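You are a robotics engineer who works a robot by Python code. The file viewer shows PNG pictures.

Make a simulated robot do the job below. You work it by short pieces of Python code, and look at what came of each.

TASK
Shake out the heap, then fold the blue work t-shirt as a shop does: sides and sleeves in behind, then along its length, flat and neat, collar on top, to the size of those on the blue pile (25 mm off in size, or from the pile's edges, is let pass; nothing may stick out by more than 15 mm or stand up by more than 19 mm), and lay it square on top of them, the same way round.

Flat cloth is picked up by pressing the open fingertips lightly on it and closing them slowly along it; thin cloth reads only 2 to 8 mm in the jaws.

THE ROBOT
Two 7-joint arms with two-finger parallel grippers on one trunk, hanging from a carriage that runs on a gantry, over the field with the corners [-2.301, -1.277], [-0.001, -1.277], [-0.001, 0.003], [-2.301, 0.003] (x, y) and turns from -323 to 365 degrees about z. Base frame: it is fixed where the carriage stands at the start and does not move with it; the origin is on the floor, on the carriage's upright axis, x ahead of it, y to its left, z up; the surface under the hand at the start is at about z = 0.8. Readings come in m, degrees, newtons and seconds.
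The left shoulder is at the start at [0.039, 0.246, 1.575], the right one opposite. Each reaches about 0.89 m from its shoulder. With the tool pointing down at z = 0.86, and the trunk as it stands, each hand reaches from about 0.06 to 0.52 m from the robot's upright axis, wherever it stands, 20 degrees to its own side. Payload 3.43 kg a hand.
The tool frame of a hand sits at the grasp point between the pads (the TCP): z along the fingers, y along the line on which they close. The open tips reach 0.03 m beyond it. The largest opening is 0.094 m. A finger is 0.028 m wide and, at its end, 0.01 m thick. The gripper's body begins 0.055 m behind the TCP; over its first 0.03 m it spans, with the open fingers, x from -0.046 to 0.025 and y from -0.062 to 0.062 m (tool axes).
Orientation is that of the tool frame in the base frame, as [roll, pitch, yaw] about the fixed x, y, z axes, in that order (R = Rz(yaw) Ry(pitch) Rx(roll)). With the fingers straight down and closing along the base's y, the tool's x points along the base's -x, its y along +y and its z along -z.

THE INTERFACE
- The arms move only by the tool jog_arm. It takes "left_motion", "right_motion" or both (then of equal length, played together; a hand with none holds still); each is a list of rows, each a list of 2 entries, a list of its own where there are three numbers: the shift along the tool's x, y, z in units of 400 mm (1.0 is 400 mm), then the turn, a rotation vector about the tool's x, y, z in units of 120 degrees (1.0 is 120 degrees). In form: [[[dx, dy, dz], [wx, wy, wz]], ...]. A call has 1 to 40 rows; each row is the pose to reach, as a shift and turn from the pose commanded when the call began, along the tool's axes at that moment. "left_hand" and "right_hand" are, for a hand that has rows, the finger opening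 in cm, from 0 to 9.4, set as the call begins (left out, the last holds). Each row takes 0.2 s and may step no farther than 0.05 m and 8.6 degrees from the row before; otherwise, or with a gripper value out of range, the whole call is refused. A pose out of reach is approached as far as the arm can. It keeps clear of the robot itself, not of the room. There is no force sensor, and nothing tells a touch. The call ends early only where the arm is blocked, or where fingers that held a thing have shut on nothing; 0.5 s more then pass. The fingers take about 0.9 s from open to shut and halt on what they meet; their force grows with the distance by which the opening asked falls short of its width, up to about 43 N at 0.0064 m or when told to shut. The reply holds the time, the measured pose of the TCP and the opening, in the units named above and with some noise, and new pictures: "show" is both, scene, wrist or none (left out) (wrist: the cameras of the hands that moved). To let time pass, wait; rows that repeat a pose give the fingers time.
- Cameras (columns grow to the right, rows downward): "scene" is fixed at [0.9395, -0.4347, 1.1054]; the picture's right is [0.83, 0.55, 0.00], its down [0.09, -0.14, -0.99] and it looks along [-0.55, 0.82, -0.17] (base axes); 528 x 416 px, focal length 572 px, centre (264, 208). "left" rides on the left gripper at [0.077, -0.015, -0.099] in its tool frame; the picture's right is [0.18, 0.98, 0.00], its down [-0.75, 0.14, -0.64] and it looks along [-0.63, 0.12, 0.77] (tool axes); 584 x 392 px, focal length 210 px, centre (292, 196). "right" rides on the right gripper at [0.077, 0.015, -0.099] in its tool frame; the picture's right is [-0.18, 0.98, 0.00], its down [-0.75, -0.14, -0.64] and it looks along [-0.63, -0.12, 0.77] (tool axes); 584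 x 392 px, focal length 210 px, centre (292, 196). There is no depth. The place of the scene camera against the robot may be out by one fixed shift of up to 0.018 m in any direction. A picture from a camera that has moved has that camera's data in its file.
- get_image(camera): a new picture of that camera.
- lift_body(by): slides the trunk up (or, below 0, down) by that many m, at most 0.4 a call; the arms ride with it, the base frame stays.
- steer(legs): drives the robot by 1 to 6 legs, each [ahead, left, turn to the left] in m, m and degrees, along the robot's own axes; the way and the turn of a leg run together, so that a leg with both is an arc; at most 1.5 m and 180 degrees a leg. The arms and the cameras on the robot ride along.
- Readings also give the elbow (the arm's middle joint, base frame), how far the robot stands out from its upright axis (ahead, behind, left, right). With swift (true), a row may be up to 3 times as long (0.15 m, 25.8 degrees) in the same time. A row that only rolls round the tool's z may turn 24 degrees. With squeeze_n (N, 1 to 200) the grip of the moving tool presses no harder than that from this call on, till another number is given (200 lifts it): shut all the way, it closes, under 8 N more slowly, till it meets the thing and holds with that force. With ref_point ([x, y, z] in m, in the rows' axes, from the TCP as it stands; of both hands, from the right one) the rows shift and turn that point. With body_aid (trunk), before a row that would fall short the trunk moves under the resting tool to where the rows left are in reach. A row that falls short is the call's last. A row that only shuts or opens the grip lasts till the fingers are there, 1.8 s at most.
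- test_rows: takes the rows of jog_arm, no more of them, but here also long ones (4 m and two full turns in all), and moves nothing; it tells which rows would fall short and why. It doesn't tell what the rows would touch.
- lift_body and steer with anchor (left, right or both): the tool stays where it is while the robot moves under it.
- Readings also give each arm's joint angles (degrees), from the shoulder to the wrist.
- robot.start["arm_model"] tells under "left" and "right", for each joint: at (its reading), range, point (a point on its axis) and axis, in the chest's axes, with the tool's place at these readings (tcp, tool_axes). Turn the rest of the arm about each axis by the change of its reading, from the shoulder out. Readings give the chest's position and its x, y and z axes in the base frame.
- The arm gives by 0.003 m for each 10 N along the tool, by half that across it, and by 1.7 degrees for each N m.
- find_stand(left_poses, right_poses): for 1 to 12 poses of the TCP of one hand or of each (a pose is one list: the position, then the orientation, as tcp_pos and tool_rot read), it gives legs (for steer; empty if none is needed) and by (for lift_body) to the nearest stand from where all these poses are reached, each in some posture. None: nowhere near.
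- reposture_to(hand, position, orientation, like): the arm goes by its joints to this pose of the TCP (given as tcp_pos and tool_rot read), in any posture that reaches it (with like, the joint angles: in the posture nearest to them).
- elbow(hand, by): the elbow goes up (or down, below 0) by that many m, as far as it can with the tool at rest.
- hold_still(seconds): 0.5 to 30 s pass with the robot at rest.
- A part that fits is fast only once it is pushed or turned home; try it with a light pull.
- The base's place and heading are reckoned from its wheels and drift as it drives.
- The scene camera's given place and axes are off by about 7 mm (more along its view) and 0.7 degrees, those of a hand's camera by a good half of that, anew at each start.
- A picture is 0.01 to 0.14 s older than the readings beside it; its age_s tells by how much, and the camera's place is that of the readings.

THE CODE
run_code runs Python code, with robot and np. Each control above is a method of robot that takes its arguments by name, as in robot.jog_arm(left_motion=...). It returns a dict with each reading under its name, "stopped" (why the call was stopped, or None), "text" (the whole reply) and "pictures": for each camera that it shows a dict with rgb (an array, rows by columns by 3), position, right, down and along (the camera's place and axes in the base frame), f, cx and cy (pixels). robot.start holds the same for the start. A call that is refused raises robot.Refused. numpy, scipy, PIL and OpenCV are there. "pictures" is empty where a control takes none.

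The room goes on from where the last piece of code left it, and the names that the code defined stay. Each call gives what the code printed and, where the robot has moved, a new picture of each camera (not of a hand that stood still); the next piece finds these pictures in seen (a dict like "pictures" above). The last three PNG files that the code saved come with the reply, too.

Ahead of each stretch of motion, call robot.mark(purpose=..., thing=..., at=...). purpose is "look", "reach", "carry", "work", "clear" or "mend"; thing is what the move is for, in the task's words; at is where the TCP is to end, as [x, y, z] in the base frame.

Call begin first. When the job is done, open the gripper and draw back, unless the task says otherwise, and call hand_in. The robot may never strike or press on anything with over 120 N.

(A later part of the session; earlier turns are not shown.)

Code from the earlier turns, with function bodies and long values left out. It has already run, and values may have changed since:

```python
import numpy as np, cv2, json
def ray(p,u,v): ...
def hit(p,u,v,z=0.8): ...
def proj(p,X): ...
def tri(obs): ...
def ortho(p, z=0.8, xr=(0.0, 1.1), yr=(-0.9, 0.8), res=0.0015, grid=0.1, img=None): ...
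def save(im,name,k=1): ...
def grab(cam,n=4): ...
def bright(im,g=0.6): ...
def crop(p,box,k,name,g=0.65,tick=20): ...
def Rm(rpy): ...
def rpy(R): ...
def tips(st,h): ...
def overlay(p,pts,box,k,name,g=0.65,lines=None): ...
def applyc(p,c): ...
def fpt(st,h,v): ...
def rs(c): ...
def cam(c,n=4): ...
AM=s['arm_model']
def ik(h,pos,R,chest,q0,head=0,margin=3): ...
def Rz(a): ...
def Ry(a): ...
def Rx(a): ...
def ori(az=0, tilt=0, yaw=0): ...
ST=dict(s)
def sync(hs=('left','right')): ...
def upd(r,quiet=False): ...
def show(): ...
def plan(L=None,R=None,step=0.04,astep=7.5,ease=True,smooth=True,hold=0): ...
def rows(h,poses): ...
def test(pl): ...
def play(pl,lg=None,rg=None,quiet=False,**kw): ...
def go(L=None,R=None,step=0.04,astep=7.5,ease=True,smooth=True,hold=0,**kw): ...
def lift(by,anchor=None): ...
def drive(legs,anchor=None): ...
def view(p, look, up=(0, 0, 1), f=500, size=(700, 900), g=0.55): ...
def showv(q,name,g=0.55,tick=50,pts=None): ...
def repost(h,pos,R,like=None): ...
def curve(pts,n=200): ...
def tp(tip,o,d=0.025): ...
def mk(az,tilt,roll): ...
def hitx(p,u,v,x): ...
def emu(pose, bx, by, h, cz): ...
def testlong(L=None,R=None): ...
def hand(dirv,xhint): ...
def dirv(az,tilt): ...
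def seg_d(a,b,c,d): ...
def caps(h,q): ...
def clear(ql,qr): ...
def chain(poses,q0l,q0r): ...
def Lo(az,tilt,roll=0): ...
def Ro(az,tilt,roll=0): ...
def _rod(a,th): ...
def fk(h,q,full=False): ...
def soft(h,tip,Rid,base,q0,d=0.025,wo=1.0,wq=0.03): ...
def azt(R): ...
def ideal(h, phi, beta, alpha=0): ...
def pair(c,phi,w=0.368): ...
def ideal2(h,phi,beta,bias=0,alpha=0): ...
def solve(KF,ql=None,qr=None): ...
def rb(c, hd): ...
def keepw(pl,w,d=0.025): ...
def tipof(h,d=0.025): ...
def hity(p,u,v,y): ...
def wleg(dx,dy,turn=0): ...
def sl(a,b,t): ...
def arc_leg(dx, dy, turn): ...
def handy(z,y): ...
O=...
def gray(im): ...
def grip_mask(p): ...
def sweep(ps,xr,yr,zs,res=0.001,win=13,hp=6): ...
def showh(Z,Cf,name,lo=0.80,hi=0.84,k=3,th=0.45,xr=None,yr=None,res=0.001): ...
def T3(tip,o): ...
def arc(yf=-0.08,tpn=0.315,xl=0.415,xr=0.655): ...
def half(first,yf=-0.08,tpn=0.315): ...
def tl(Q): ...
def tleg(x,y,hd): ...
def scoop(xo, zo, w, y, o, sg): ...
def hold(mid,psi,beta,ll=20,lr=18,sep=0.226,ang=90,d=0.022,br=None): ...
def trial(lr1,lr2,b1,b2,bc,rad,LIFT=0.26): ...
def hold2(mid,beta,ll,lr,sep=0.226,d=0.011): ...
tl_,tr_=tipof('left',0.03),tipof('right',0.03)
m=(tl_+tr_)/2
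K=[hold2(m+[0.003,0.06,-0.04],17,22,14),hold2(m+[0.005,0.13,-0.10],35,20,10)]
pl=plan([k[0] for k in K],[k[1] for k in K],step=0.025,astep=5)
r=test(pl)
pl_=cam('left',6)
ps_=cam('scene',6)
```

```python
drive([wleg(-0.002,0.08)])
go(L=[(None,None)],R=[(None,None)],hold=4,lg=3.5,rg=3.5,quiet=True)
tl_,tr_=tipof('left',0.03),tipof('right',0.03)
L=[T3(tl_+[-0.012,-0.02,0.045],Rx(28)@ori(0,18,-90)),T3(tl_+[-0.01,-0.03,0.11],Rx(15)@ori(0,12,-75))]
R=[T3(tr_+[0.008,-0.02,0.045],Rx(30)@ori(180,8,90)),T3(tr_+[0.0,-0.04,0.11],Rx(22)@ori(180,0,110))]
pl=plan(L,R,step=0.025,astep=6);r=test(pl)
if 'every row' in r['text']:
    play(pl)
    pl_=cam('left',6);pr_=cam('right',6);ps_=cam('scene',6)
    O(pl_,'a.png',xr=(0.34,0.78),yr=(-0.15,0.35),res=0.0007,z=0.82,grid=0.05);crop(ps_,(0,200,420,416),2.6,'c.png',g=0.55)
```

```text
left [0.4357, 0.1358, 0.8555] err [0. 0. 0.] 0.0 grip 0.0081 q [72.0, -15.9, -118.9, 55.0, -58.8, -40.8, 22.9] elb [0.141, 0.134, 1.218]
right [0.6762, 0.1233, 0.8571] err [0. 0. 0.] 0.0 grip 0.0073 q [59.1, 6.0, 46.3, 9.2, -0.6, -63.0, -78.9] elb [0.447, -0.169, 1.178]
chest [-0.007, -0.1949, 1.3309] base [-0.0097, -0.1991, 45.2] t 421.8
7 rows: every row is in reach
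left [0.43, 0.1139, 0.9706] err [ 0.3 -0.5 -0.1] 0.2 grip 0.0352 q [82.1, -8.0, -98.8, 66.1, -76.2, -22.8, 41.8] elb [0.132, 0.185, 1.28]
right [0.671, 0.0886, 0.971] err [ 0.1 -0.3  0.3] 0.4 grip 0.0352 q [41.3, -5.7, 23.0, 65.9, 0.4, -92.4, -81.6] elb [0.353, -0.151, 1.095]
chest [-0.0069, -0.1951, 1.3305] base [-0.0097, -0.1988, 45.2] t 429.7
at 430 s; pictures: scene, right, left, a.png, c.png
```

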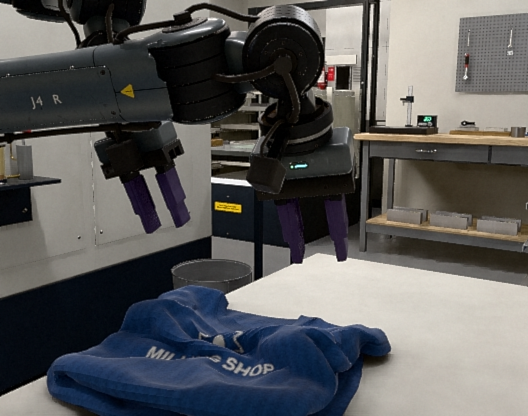

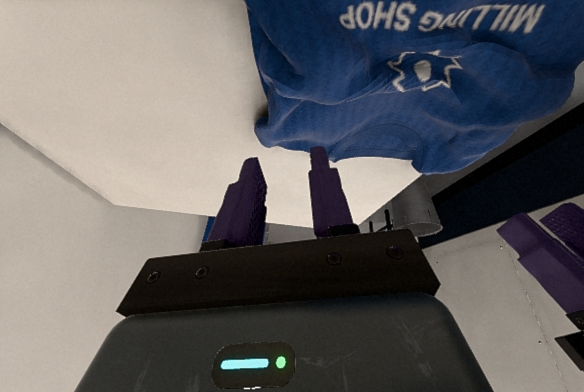

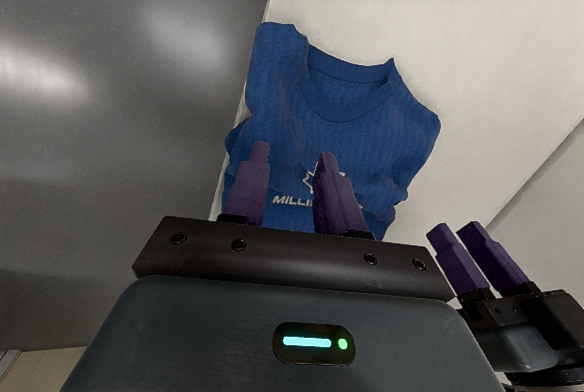

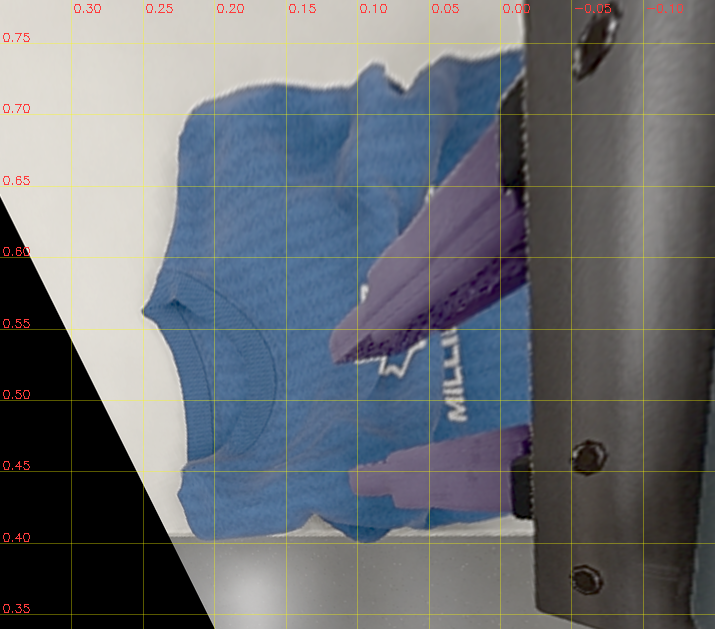

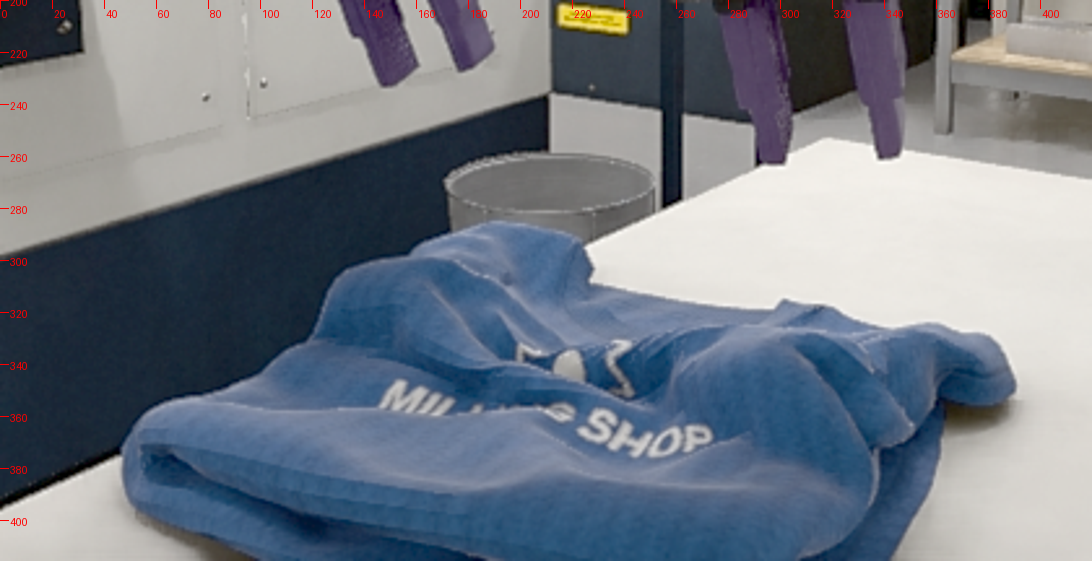

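```python
for hd,by,c2 in [(40,-0.01,1.22),(38,-0.01,1.18),(44,-0.01,1.22)]:
    print(hd,by,c2)
    P=[(T3((0.425,0.2,0.91),ori(-90,10,0)),T3((0.675,0.2,0.91),ori(-90,3,180)),(-0.008,by,hd,c2)),
       (T3((0.425,0.205,0.805),ori(-90,12,0)),T3((0.675,0.205,0.805),ori(-90,4,180)),(-0.008,by,hd,c2)),
       (T3((0.44,0.15,1.05),ori(-60,12,0)),T3((0.69,0.15,1.05),ori(40,12,180)),(-0.008,by,hd,c2))]
    chain(P,[95,-10,-120,70,-50,15,130],[85,10,-125,45,-55,25,-15])
```

```text
40 -0.01 1.22
L [ 103.   -8. -114.   74.  -61.   27.  136.] 0 0 [0.16 0.36 1.29] | R [ 100.   12. -134.   41.  -72.   36.  -20.] 0 0 [0.47 0.01 1.26] | clr 0.09
L [  92.  -10. -121.   66.  -54.   23.  131.] 0 0 [0.17 0.35 1.22] | R [  87.    4. -144.   26.  -60.   43.  -15.] 0 0 [0.44 0.04 1.18] | clr 0.074
L [ 116.   -8. -102.   77.  -67.   31.  141.] 0 0 [0.15 0.34 1.36] | R [ 125.   33. -133.   76.  -65.   25.   -9.] 0 0 [ 0.48 -0.13  1.37] | clr 0.112
38 -0.01 1.18
L [ 107.   -4. -111.   77.  -64.   29.  137.] 0 0 [0.16 0.37 1.27] | R [ 103.    6. -140.   38.  -72.   45.  -20.] 0 0 [0.45 0.01 1.24] | clr 0.076
L [  96.   -5. -117.   72.  -56.   23.  134.] 0 0 [0.17 0.37 1.2 ] | R [  89.    1. -144.   23.  -66.   46.  -20.] 1 0 [0.43 0.04 1.15] | clr 0.067
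L [ 120.   -6. -101.   77.  -69.   35.  142.] 0 0 [0.14 0.34 1.34] | R [ 125.   29. -130.   70.  -70.   29.  -13.] 0 0 [ 0.47 -0.13  1.34] | clr 0.107
44 -0.01 1.22
L [ 104.  -14. -115.   69.  -61.   30.  133.] 0 0 [0.15 0.34 1.28] | R [ 102.   21. -129.   50.  -73.   29.  -17.] 0 0 [ 0.49 -0.01  1.27] | clr 0.108
L [  92.  -16. -122.   61.  -54.   26.  129.] 0 0 [0.16 0.33 1.21] | R [  89.   15. -133.   38.  -64.   31.  -16.] 0 0 [0.48 0.02 1.19] | clr 0.098
L [ 116.  -13. -102.   72.  -67.   33.  138.] 0 0 [0.14 0.32 1.36] | R [ 123.   42. -125.   79.  -73.   18.  -11.] 0 0 [ 0.51 -0.15  1.35] | clr 0.121
at 430 s; pictures: none, as the robot has not moved
```

```python
robot.mark(purpose='mend',thing='blue work t-shirt: take it by the shoulders again',at=[0.675,0.205,0.835])
drive([tleg(-0.008,-0.012,43)])
b=ST['robot x, y, heading'];cz=ST['chest position'][2]
oSL=ori(-90,10,0);oSR=ori(-90,3,180)
pl=plan(L=[T3((0.428,0.205,0.99),oSL)],step=0.03,astep=7.5);r=test(pl)
p,R_=T3((0.675,0.205,0.99),oSR)
q,e,a=ik('right',p,R_,np.array([b[0],b[1],cz]),np.array([102,21,-129,50,-73,29,-17.]),b[2]);print(q.round(0),e,a)
if 'every row' in r['text'] and e<1:
    play(pl,lg=4.0,quiet=True)
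    repost('right',p,R_,q)
    V12=[cam('left',6),cam('right',6)]
    lift(-0.09)
    V13=[cam('left',6),cam('right',6),cam('scene',6)]
    O(V13[0],'a.png',xr=(0.36,0.56),yr=(0.1,0.3),res=0.0003,z=0.82,grid=0.02)
    O(V13[1],'b.png',xr=(0.56,0.76),yr=(0.1,0.3),res=0.0003,z=0.815,grid=0.02)
    Z1,C1=sweep([V12[0],V13[0]],(0.38,0.73),(0.0,0.28),np.arange(0.798,0.87,0.001),win=13)
    Z2,C2=sweep([V12[1],V13[1]],(0.38,0.73),(0.0,0.28),np.arange(0.798,0.87,0.001),win=13)
    Z=np.vstack([Z2[:160],Z1[160:]]);Cf=np.vstack([C2[:160],C1[160:]]);showh(Z,Cf,'c.png',th=0.4,k=3,hi=0.86)
```

```text
left [0.4411, 0.2841, 0.9705] err [0. 0. 0.] 0.0 grip 0.0352 q [82.1, -7.9, -98.8, 66.2, -76.2, -22.9, 41.8] elb [0.146, 0.365, 1.28]
right [0.6813, 0.2501, 0.9706] err [0. 0. 0.] 0.0 grip 0.0352 q [41.4, -5.7, 23.1, 65.8, 0.4, -92.4, -81.6] elb [0.356, 0.022, 1.096]
chest [-0.0064, -0.0091, 1.3305] base [-0.0104, -0.0141, 43.3] t 431.5
13 rows: every row is in reach
[  97.   17. -131.   43.  -70.   32.  -18.] 0.0008722783550005304 0.00031238400905518837
left [0.428, 0.2102, 1.0194] err [ 0.  -0.  -0.1] 0.1 grip 0.04 q [92.7, -11.8, -104.8, 62.8, -72.0, 17.6, 123.4] elb [0.159, 0.349, 1.339]
right [0.6752, 0.2068, 1.0197] err [0. 0. 0.] 0.0 grip 0.0352 q [97.3, 18.5, -128.1, 45.3, -71.0, 29.0, -18.1] elb [0.489, 0.002, 1.354]
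chest [-0.0065, -0.009, 1.3315] base [-0.0104, -0.0137, 43.3] t 439.5
left [0.4283, 0.2108, 0.9302] err [0. 0. 0.] 0.0 grip 0.04 q [93.2, -11.7, -104.9, 63.2, -71.9, 18.0, 123.7] elb [0.159, 0.349, 1.249]
right [0.6755, 0.2073, 0.9307] err [0. 0. 0.] 0.0 grip 0.0352 q [97.9, 18.5, -128.6, 45.7, -70.8, 29.4, -17.7] elb [0.489, 0.002, 1.265]
chest [-0.0061, -0.0088, 1.2394] base [-0.0104, -0.0136, 43.3] t 441.2
at 441 s; pictures: scene, right, left, a.png, b.png, c.png
```

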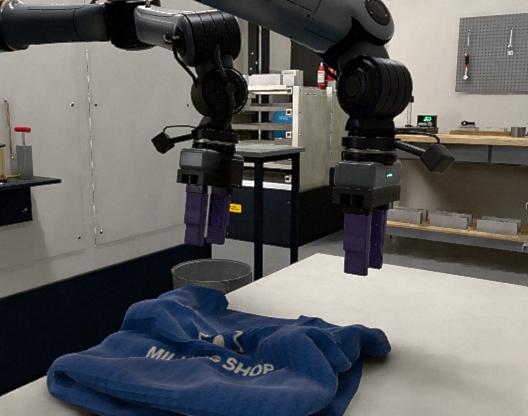

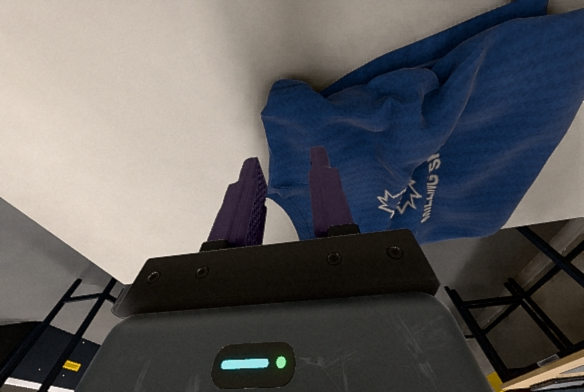

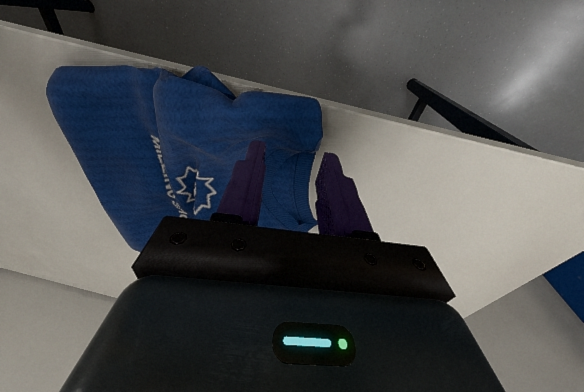

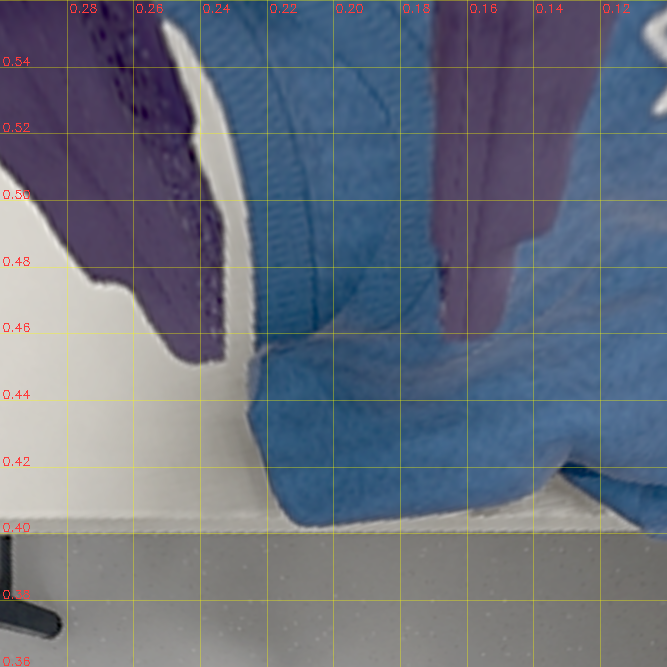

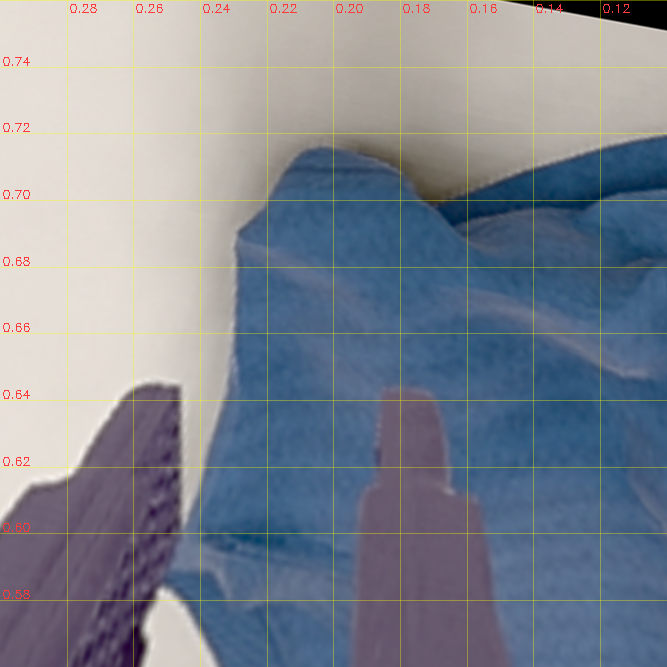

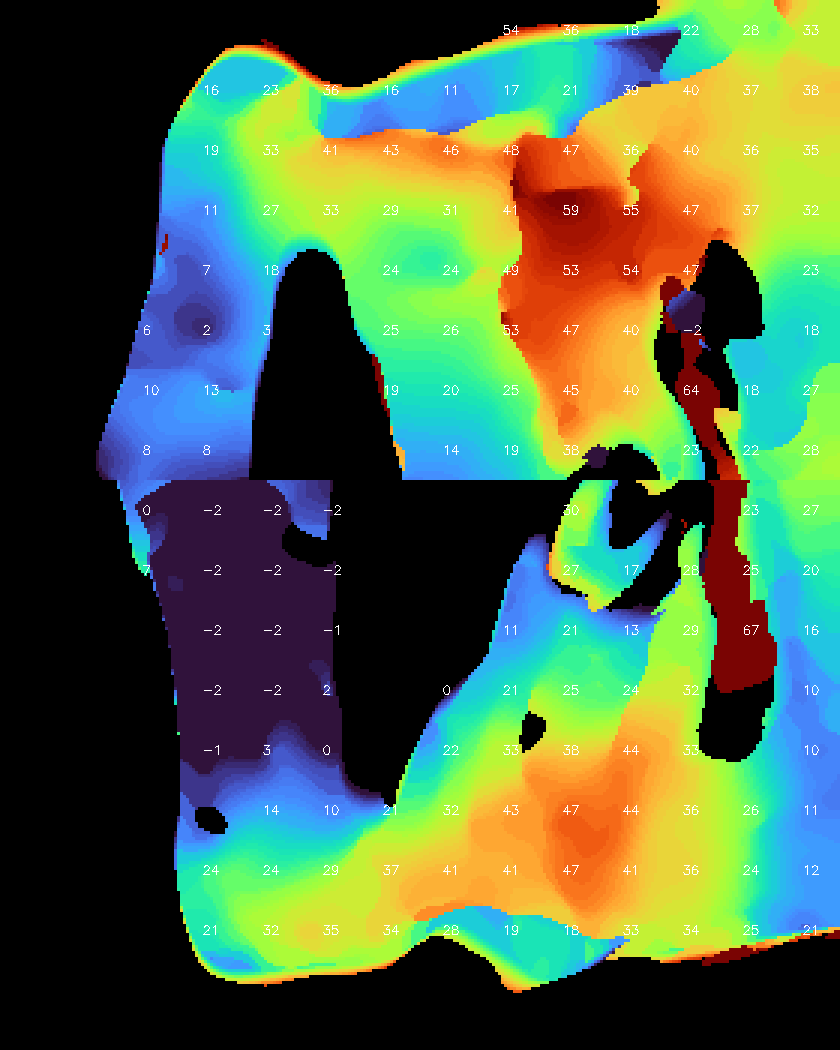

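```python
L=[T3((0.425,0.21,0.85),oSL),T3((0.425,0.209,0.8075),oSL)]
R=[T3((0.672,0.215,0.85),oSR),T3((0.672,0.215,0.8035),oSR)]
pl=plan(L,R,step=0.02);r=test(pl)
if 'every row' in r['text']:
    play(pl,lg=4.0,rg=4.0)
    go(L=[T3((0.425,0.209,0.805),oSL)],R=[(None,None)],hold=7,lg=0,rg=0)
    pl_=cam('left',6);pr_=cam('right',6)
    crop(pl_,(150,40,450,260),3,'a.png',g=0.55);crop(pr_,(130,40,430,260),3,'b.png',g=0.55)
```

```text
6 rows: every row is in reach
left [0.4252, 0.2135, 0.8363] err [ 0.2 -0.7 -0.7] 0.1 grip 0.04 q [83.4, -14.0, -110.7, 55.6, -65.7, 14.0, 119.2] elb [0.162, 0.335, 1.192]
right [0.6721, 0.2154, 0.8343] err [ 0.1 -1.2  0.8] 0.3 grip 0.0405 q [85.4, 11.0, -133.2, 30.9, -63.2, 32.6, -17.6] elb [0.464, 0.037, 1.191]
chest [-0.0061, -0.0089, 1.2395] base [-0.0104, -0.0137, 43.3] t 442.8
left [0.4258, 0.2133, 0.8351] err [ 0.8 -0.9  0.6] 0.0 grip 0.0033 q [83.3, -14.1, -110.7, 55.3, -65.7, 14.0, 119.1] elb [0.162, 0.335, 1.191]
right [0.6721, 0.2161, 0.8349] err [ 0.1 -0.5  1.4] 0.5 grip 0.004 q [85.3, 10.5, -133.7, 30.3, -63.3, 33.2, -17.6] elb [0.462, 0.039, 1.19]
chest [-0.0059, -0.009, 1.2394] base [-0.0104, -0.0137, 43.3] t 444.6
at 445 s; pictures: scene, right, left, a.png, b.png
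```

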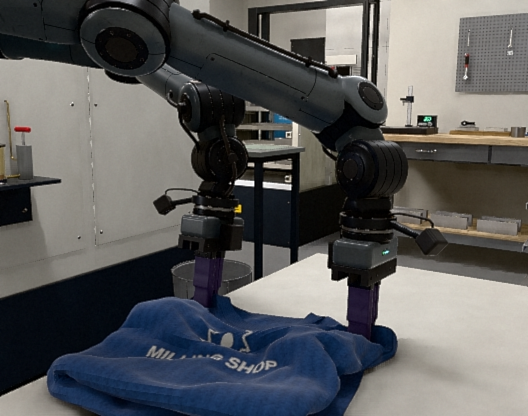

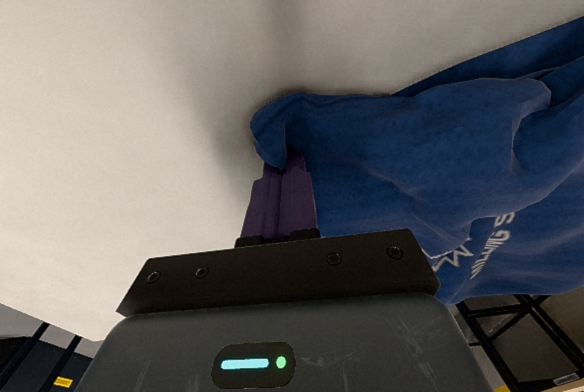

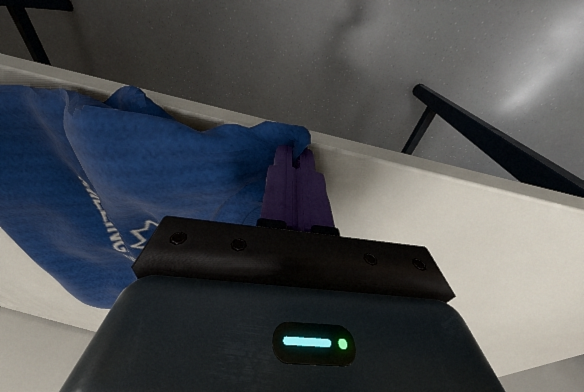

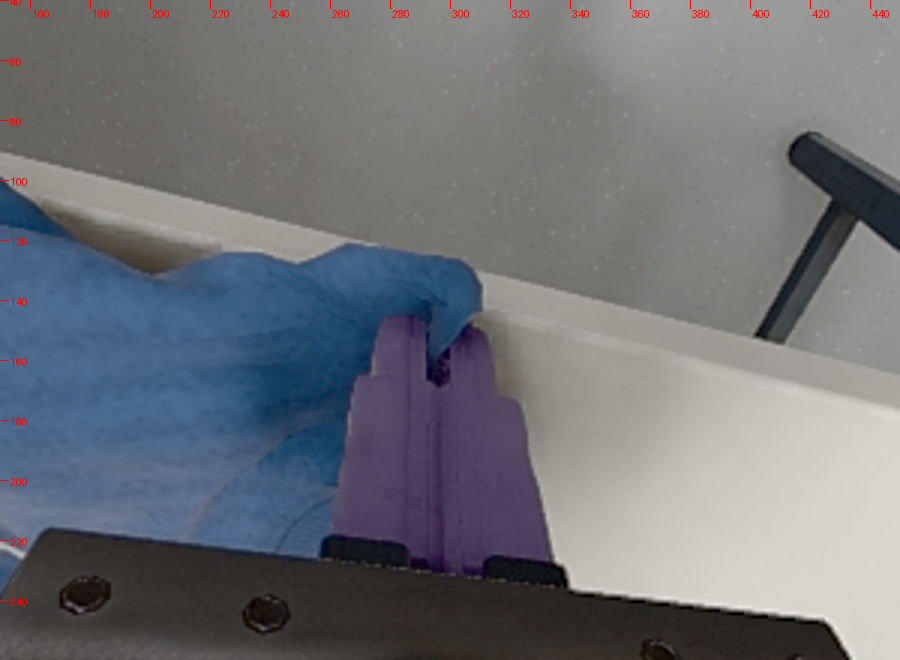

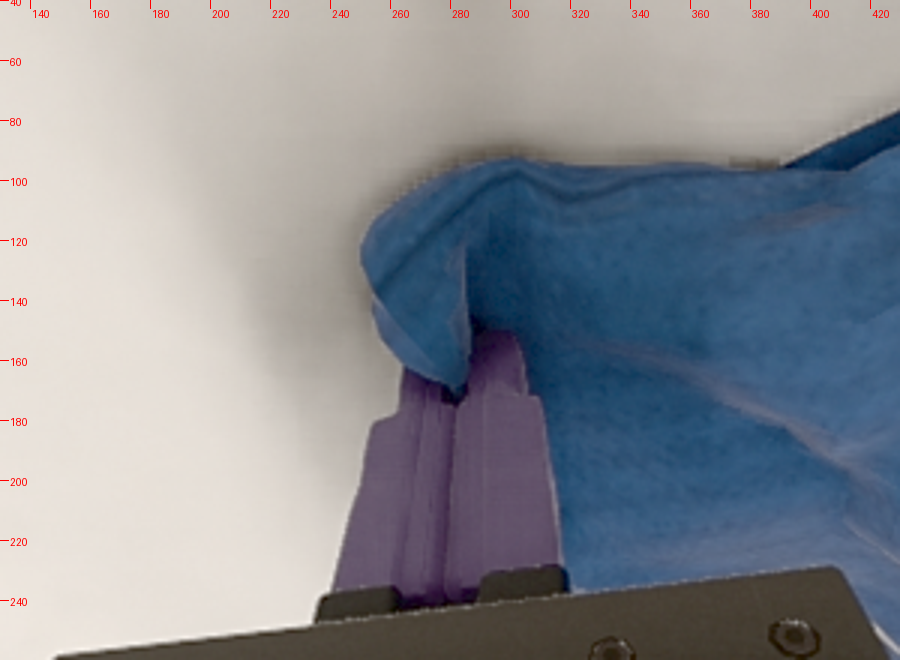

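```python
robot.mark(purpose='mend',thing='blue work t-shirt: let it hang straight',at=[0.69,0.15,1.5])
L=[T3((0.428,0.2,0.84),oSL),T3((0.435,0.165,0.95),ori(-75,11,0)),T3((0.44,0.15,1.085),ori(-60,12,0))]
R=[T3((0.676,0.205,0.84),oSR),T3((0.686,0.167,0.95),ori(30,6,180)),T3((0.693,0.15,1.085),ori(40,12,180))]
pl=plan(L,R,step=0.035);r=test(pl)
if 'every row' in r['text']:
    play(pl,quiet=True)
    lift(0.385)
    pl_=cam('left',6);pr_=cam('right',6);ps_=cam('scene',8)
    save(cv2.resize(bright(ps_['rgb'],0.5),None,fx=2,fy=2),'c.png');crop(pl_,(150,0,450,260),3,'a.png',g=0.5);crop(pr_,(130,0,430,260),3,'b.png',g=0.5)
```

```text
10 rows: every row is in reach
left [0.4365, 0.1552, 1.4978] err [0. 0. 0.] 0.0 grip 0.0033 q [115.3, -12.3, -98.6, 71.9, -71.4, 31.1, 136.9] elb [0.14, 0.325, 1.76]
right [0.6871, 0.1463, 1.4977] err [0. 0. 0.] 0.0 grip 0.004 q [122.4, 40.3, -123.0, 76.6, -75.4, 18.8, -12.7] elb [0.504, -0.1409, 1.759]
chest [-0.0065, -0.009, 1.6254] base [-0.0104, -0.0137, 43.3] t 452.3
at 456 s; pictures: scene, right, left, c.png, a.png, b.png
```

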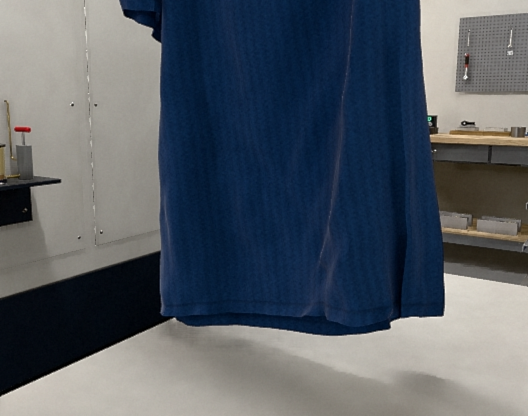

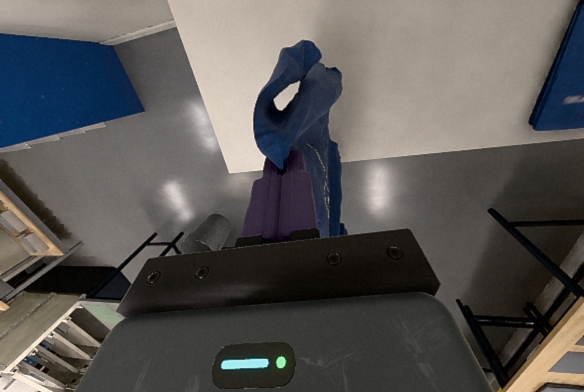

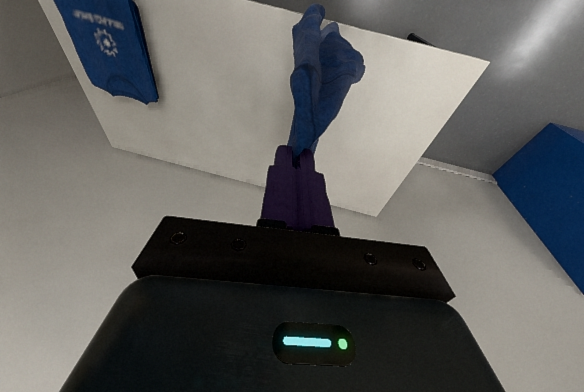

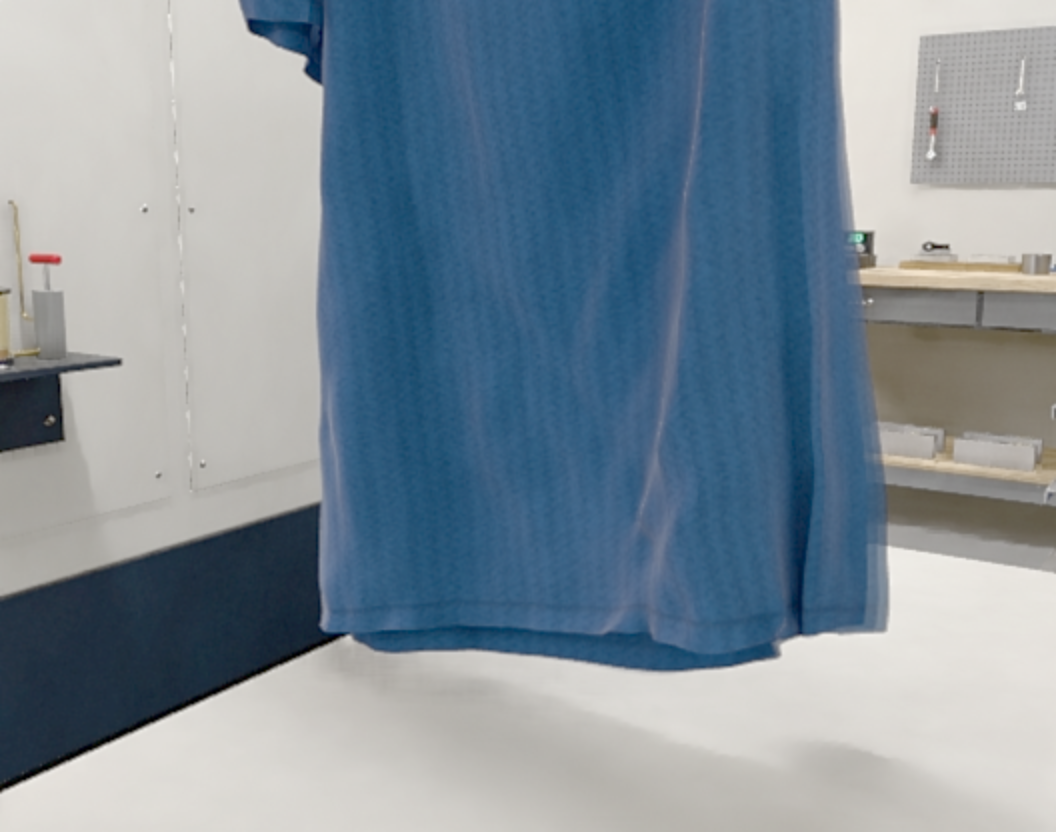

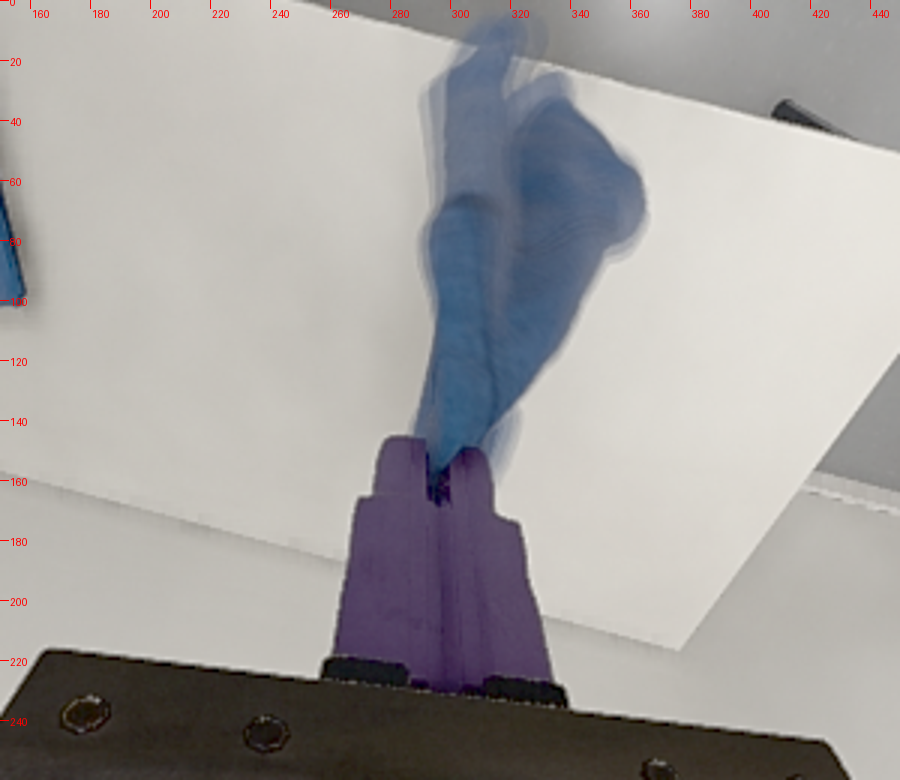

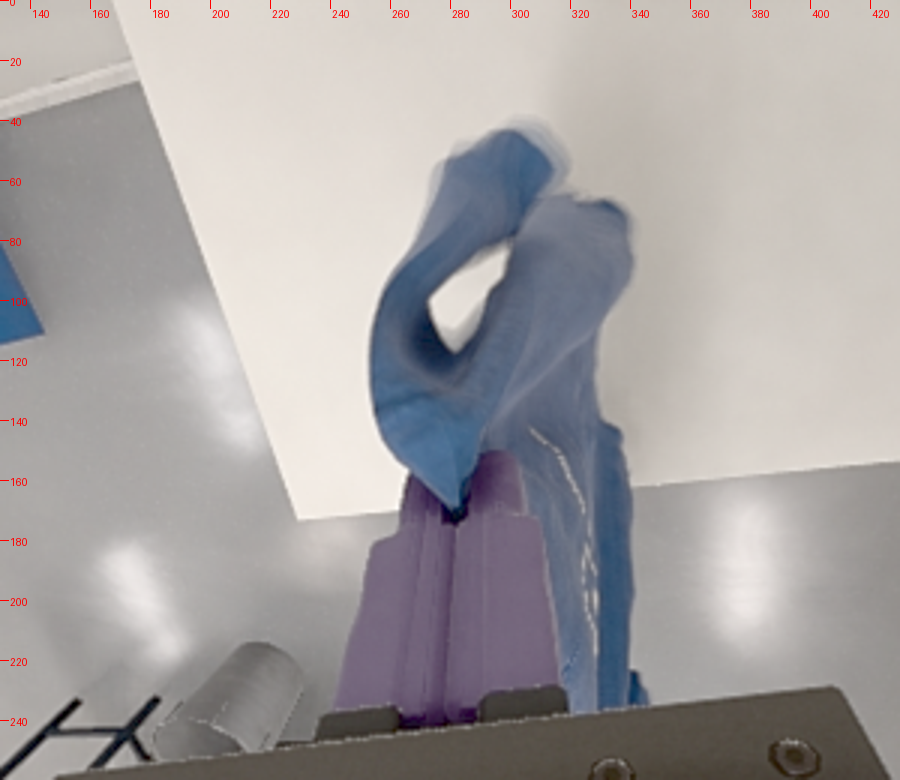

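```python
b=ST['robot x, y, heading'];cz=ST['chest position'][2]
XL,XR=0.477,0.73
def pr2(y,z,oL,oR): return T3((XL,y,z),oL),T3((XR,y,z),oR)
oLm=ori(-40,26,0);oRm=ori(42,34,180)
S0=[pr2(0.27,1.47,ori(-20,12,0),ori(42,32,180))]
S1=[pr2(0.262,1.44,ori(-20,12,0),ori(42,32,180)),pr2(0.11,1.28,ori(-35,18,0),oRm),pr2(-0.05,1.125,oLm,oRm)]
S2=[pr2(-0.23,0.96,ori(-25,20,0),ori(40,22,180)),pr2(-0.38,0.83,ori(-10,16,0),ori(40,16,180)),pr2(-0.41,0.815,ori(-10,16,0),ori(40,16,180))]
for hd1,hd2,by2 in [(33,31,-0.41),(30,30,-0.42)]:
    st1=(-0.008,-0.005,hd1,cz);st2=(-0.008,by2,hd2,cz);st3=(-0.008,by2,hd2,1.30)
    L=[];R=[]
    for k in S0+S1: L.append(emu(k[0],*st1));R.append(emu(k[1],*st1))
    k=S1[-1]
    for st in [(-0.008,-0.005,hd1,1.46),(-0.008,-0.005,hd1,1.3),(-0.008,by2/2,hd2,1.3),st3]: L.append(emu(k[0],*st));R.append(emu(k[1],*st))
    for k in S2: L.append(emu(k[0],*st3));R.append(emu(k[1],*st3))
    print(hd1,testlong(L,R)[:700])
```

```text
33 every row is in reach
30 every row is in reach
at 456 s; pictures: scene
```

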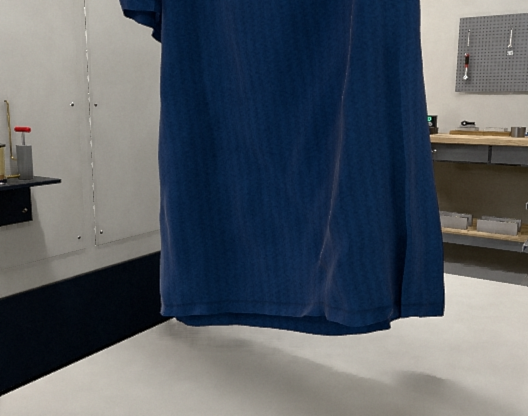

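```python
np.set_printoptions(precision=3,suppress=True)
for nm in ['S0','S1','S2']:
    S=globals()[nm]
    print(nm,type(S),len(S))
    try:
        for a,b in S:
            print('  ',a[0]+a[1][:,2]*0.03,tl(a[1]),'|',b[0]+b[1][:,2]*0.03,tl(b[1]))
    except Exception as e:
        print(S)
```

```text
S0 <class 'list'> 1
   [0.477 0.27  1.47 ] (-20, 12) | [0.73 0.27 1.47] (42, 32)
S1 <class 'list'> 3
   [0.477 0.262 1.44 ] (-20, 12) | [0.73  0.262 1.44 ] (42, 32)
   [0.477 0.11  1.28 ] (-35, 18) | [0.73 0.11 1.28] (42, 34)
   [ 0.477 -0.05   1.125] (-40, 26) | [ 0.73  -0.05   1.125] (42, 34)
S2 <class 'list'> 3
   [ 0.477 -0.23   0.96 ] (-25, 20) | [ 0.73 -0.23  0.96] (40, 22)
   [ 0.477 -0.38   0.83 ] (-10, 16) | [ 0.73 -0.38  0.83] (40, 16)
   [ 0.477 -0.41   0.815] (-10, 16) | [ 0.73  -0.41   0.815] (40, 16)
at 456 s; pictures: none, as the robot has not moved
```

```python
show()
ps=cam('scene');pl_=cam('left');pr_=cam('right')
save(bright(ps['rgb'],0.6),'a.png',2)
save(np.vstack([bright(pl_['rgb'],0.6),bright(pr_['rgb'],0.6)]),'b.png',1.5)
print(tipof('left',0.03),tipof('right',0.03))
```

```text
left [0.4365, 0.1552, 1.4978] err [0. 0. 0.] 0.0 grip 0.0033 q [115.3, -12.3, -98.6, 71.9, -71.4, 31.1, 136.9] elb [0.14, 0.325, 1.76]
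right [0.6871, 0.1463, 1.4977] err [0. 0. 0.] 0.0 grip 0.004 q [122.4, 40.3, -123.0, 76.6, -75.4, 18.8, -12.7] elb [0.504, -0.1409, 1.759]
chest [-0.0065, -0.009, 1.6254] base [-0.0104, -0.0137, 43.3] t 452.3
[0.44  0.15  1.468] [0.692 0.15  1.468]
at 456 s; pictures: a.png, b.png
```

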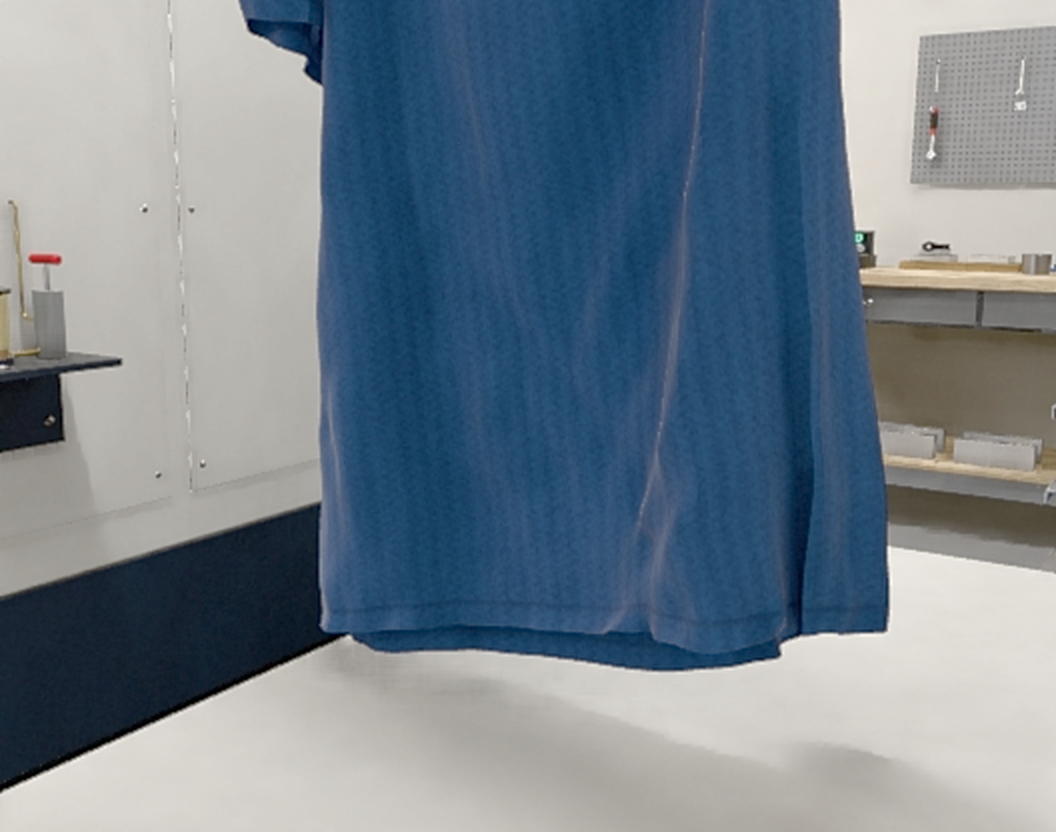

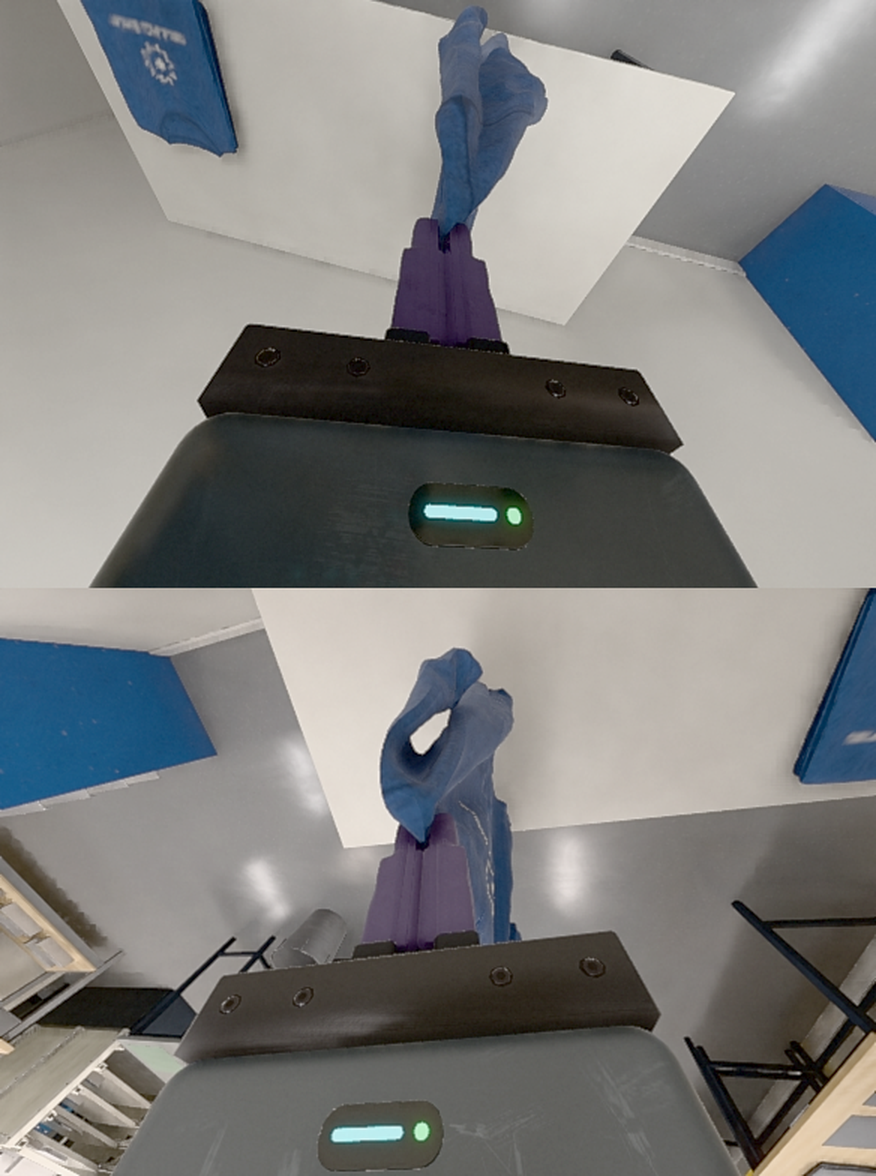

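```python
qr0=np.array([102,21,-129,50,-73,29,-17.]);ql0=np.array([115,-12,-99,72,-71,31,137.])
def best(h,pose,base,seeds=12):
    bx,by,hd,cz=base;out=[]
    rg=np.array(AM[h]['range']);rs=np.random.RandomState(0)
    for k in range(seeds):
        q0=(qr0 if h=='right' else ql0) if k==0 else rs.uniform(rg[:,0],rg[:,1])
        q,e,a=ik(h,*pose,np.array([bx,by,cz]),q0,hd)
        out.append((e+a*3,q,e,a))
        if e<0.5 and a<0.3: break
    out.sort(key=lambda t:t[0]);return out[0][1].round(0),round(out[0][2],1),round(out[0][3],1)
print(AM['right']['range'],AM['left']['range'])
for x in (0.70,0.72,0.74):
    for y in (0.10,0.16):
        print(x,y,best('right',T3((x,y,0.81),ori(180,18,90)),(-0.005,0,45,1.2)))
for x in (0.80,0.83,0.86):
    print('hem corner',x,best('left',T3((x,0.19,0.805),ori(0,8,-90)),(-0.005,-0.05,-10,1.2)))
```

```text
[[-66.0, 170.0], [-23.0, 147.0], [-147.0, 147.0], [2.0, 144.0], [-84.0, 84.0], [-115.0, 115.0], [-172.0, 172.0]] [[-66.0, 170.0], [-23.0, 147.0], [-147.0, 147.0], [2.0, 144.0], [-84.0, 84.0], [-115.0, 115.0], [-172.0, 172.0]]
0.7 0.1 (array([  87.,   23., -143.,   25.,  -73.,   61.,   49.]), np.float64(0.0), np.float64(0.0))
0.7 0.16 (array([  53.,   10.,   27.,   40.,  -26., -112.,  -42.]), np.float64(0.0), np.float64(0.0))
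0.72 0.1 (array([ 68.,  26.,  21.,   5., -62., -96., -13.]), np.float64(0.0), np.float64(0.0))
0.72 0.16 (array([  59.,   14.,   23.,   29.,  -19., -106.,  -47.]), np.float64(0.0), np.float64(0.0))
0.74 0.1 (array([  55.,   18.,   27.,   34.,  -23., -109.,  -49.]), np.float64(0.0), np.float64(0.0))
0.74 0.16 (array([ 69.,  17.,  14.,  10.,  -0., -96., -64.]), np.float64(1.9), np.float64(0.5))
hem corner 0.8 (array([ 70.,  10.,   4.,  10.,  -0., -71., -90.]), np.float64(6.7), np.float64(1.7))
hem corner 0.83 (array([ 70.,  10.,   4.,  10.,  -0., -67., -90.]), np.float64(23.8), np.float64(5.7))
hem corner 0.86 (array([ 70.,  10.,   4.,  10.,  -0., -63., -90.]), np.float64(41.6), np.float64(9.6))
at 456 s; pictures: none, as the robot has not moved
```

```python
robot.mark(purpose='mend',thing='blue work t-shirt: lay it face down again',at=[0.477,-0.05,1.15])
drive([tleg(-0.008,-0.005,33)],'both')
pl=plan([s[0] for s in S0+S1],[s[1] for s in S0+S1],step=0.03,astep=5)
r=test(pl)
```

```text
left [0.4354, 0.1562, 1.4982] err [0. 0. 0.] 0.0 grip 0.0033 q [112.8, 1.0, -95.7, 84.2, -73.9, 24.9, 145.1] elb [0.171, 0.378, 1.754]
right [0.6861, 0.1484, 1.4984] err [0. 0. 0.] 0.0 grip 0.004 q [117.1, 24.4, -120.3, 64.3, -73.5, 23.6, -17.3] elb [0.471, -0.122, 1.757]
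chest [-0.0043, -0.0007, 1.6255] base [-0.0021, 0.0022, 33.0] t 458.1
22 rows: every row is in reach
at 459 s; pictures: scene
```

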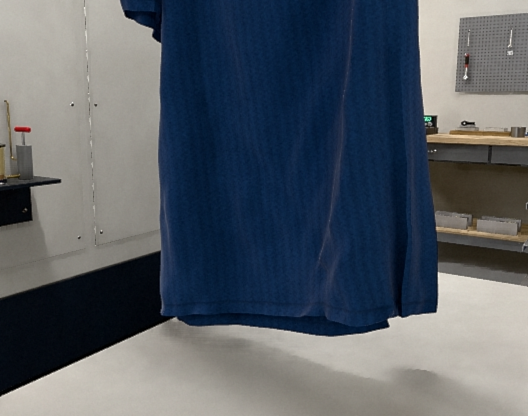

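```python
go([s[0] for s in S0],[s[1] for s in S0],step=0.025,astep=5)
pl=plan([s[0] for s in S1],[s[1] for s in S1],step=0.028,astep=5)
r=test(pl)
if 'every row' in r['text']: play(pl)
ps=cam('scene');pl_=cam('left');pr_=cam('right')
save(bright(ps['rgb'],0.6),'a.png',2)
save(np.vstack([bright(pl_['rgb'],0.6),bright(pr_['rgb'],0.6)]),'b.png',1.5)
```

```text
left [0.4715, 0.272, 1.499] err [ 0.4 -0.1 -0.3] 0.2 grip 0.0033 q [116.4, 6.5, -106.1, 78.8, -70.1, 24.2, 132.9] elb [0.149, 0.403, 1.769]
right [0.7179, 0.2602, 1.4956] err [-0.3  0.8  0.2] 0.3 grip 0.0037 q [110.9, 18.9, -115.7, 59.9, -56.4, 8.2, -10.5] elb [0.471, -0.084, 1.73]
chest [-0.0043, -0.0007, 1.6251] base [-0.002, 0.0022, 33.0] t 461.1
19 rows: every row is in reach
left [0.4668, -0.0413, 1.1521] err [-0.1  0.2  0.1] 0.2 grip 0.0033 q [65.8, -23.1, -109.4, 56.6, -43.4, -15.4, 131.1] elb [0.208, 0.241, 1.4929]
right [0.7173, -0.062, 1.15] err [-0.2 -0.8  0.1] 0.2 grip 0.0037 q [78.4, 59.8, -123.8, 80.6, -12.6, -7.3, -35.9] elb [0.472, -0.318, 1.569]
chest [-0.0042, -0.0006, 1.6251] base [-0.002, 0.0022, 33.0] t 465.7
at 468 s; pictures: scene, right, left, a.png, b.png
```

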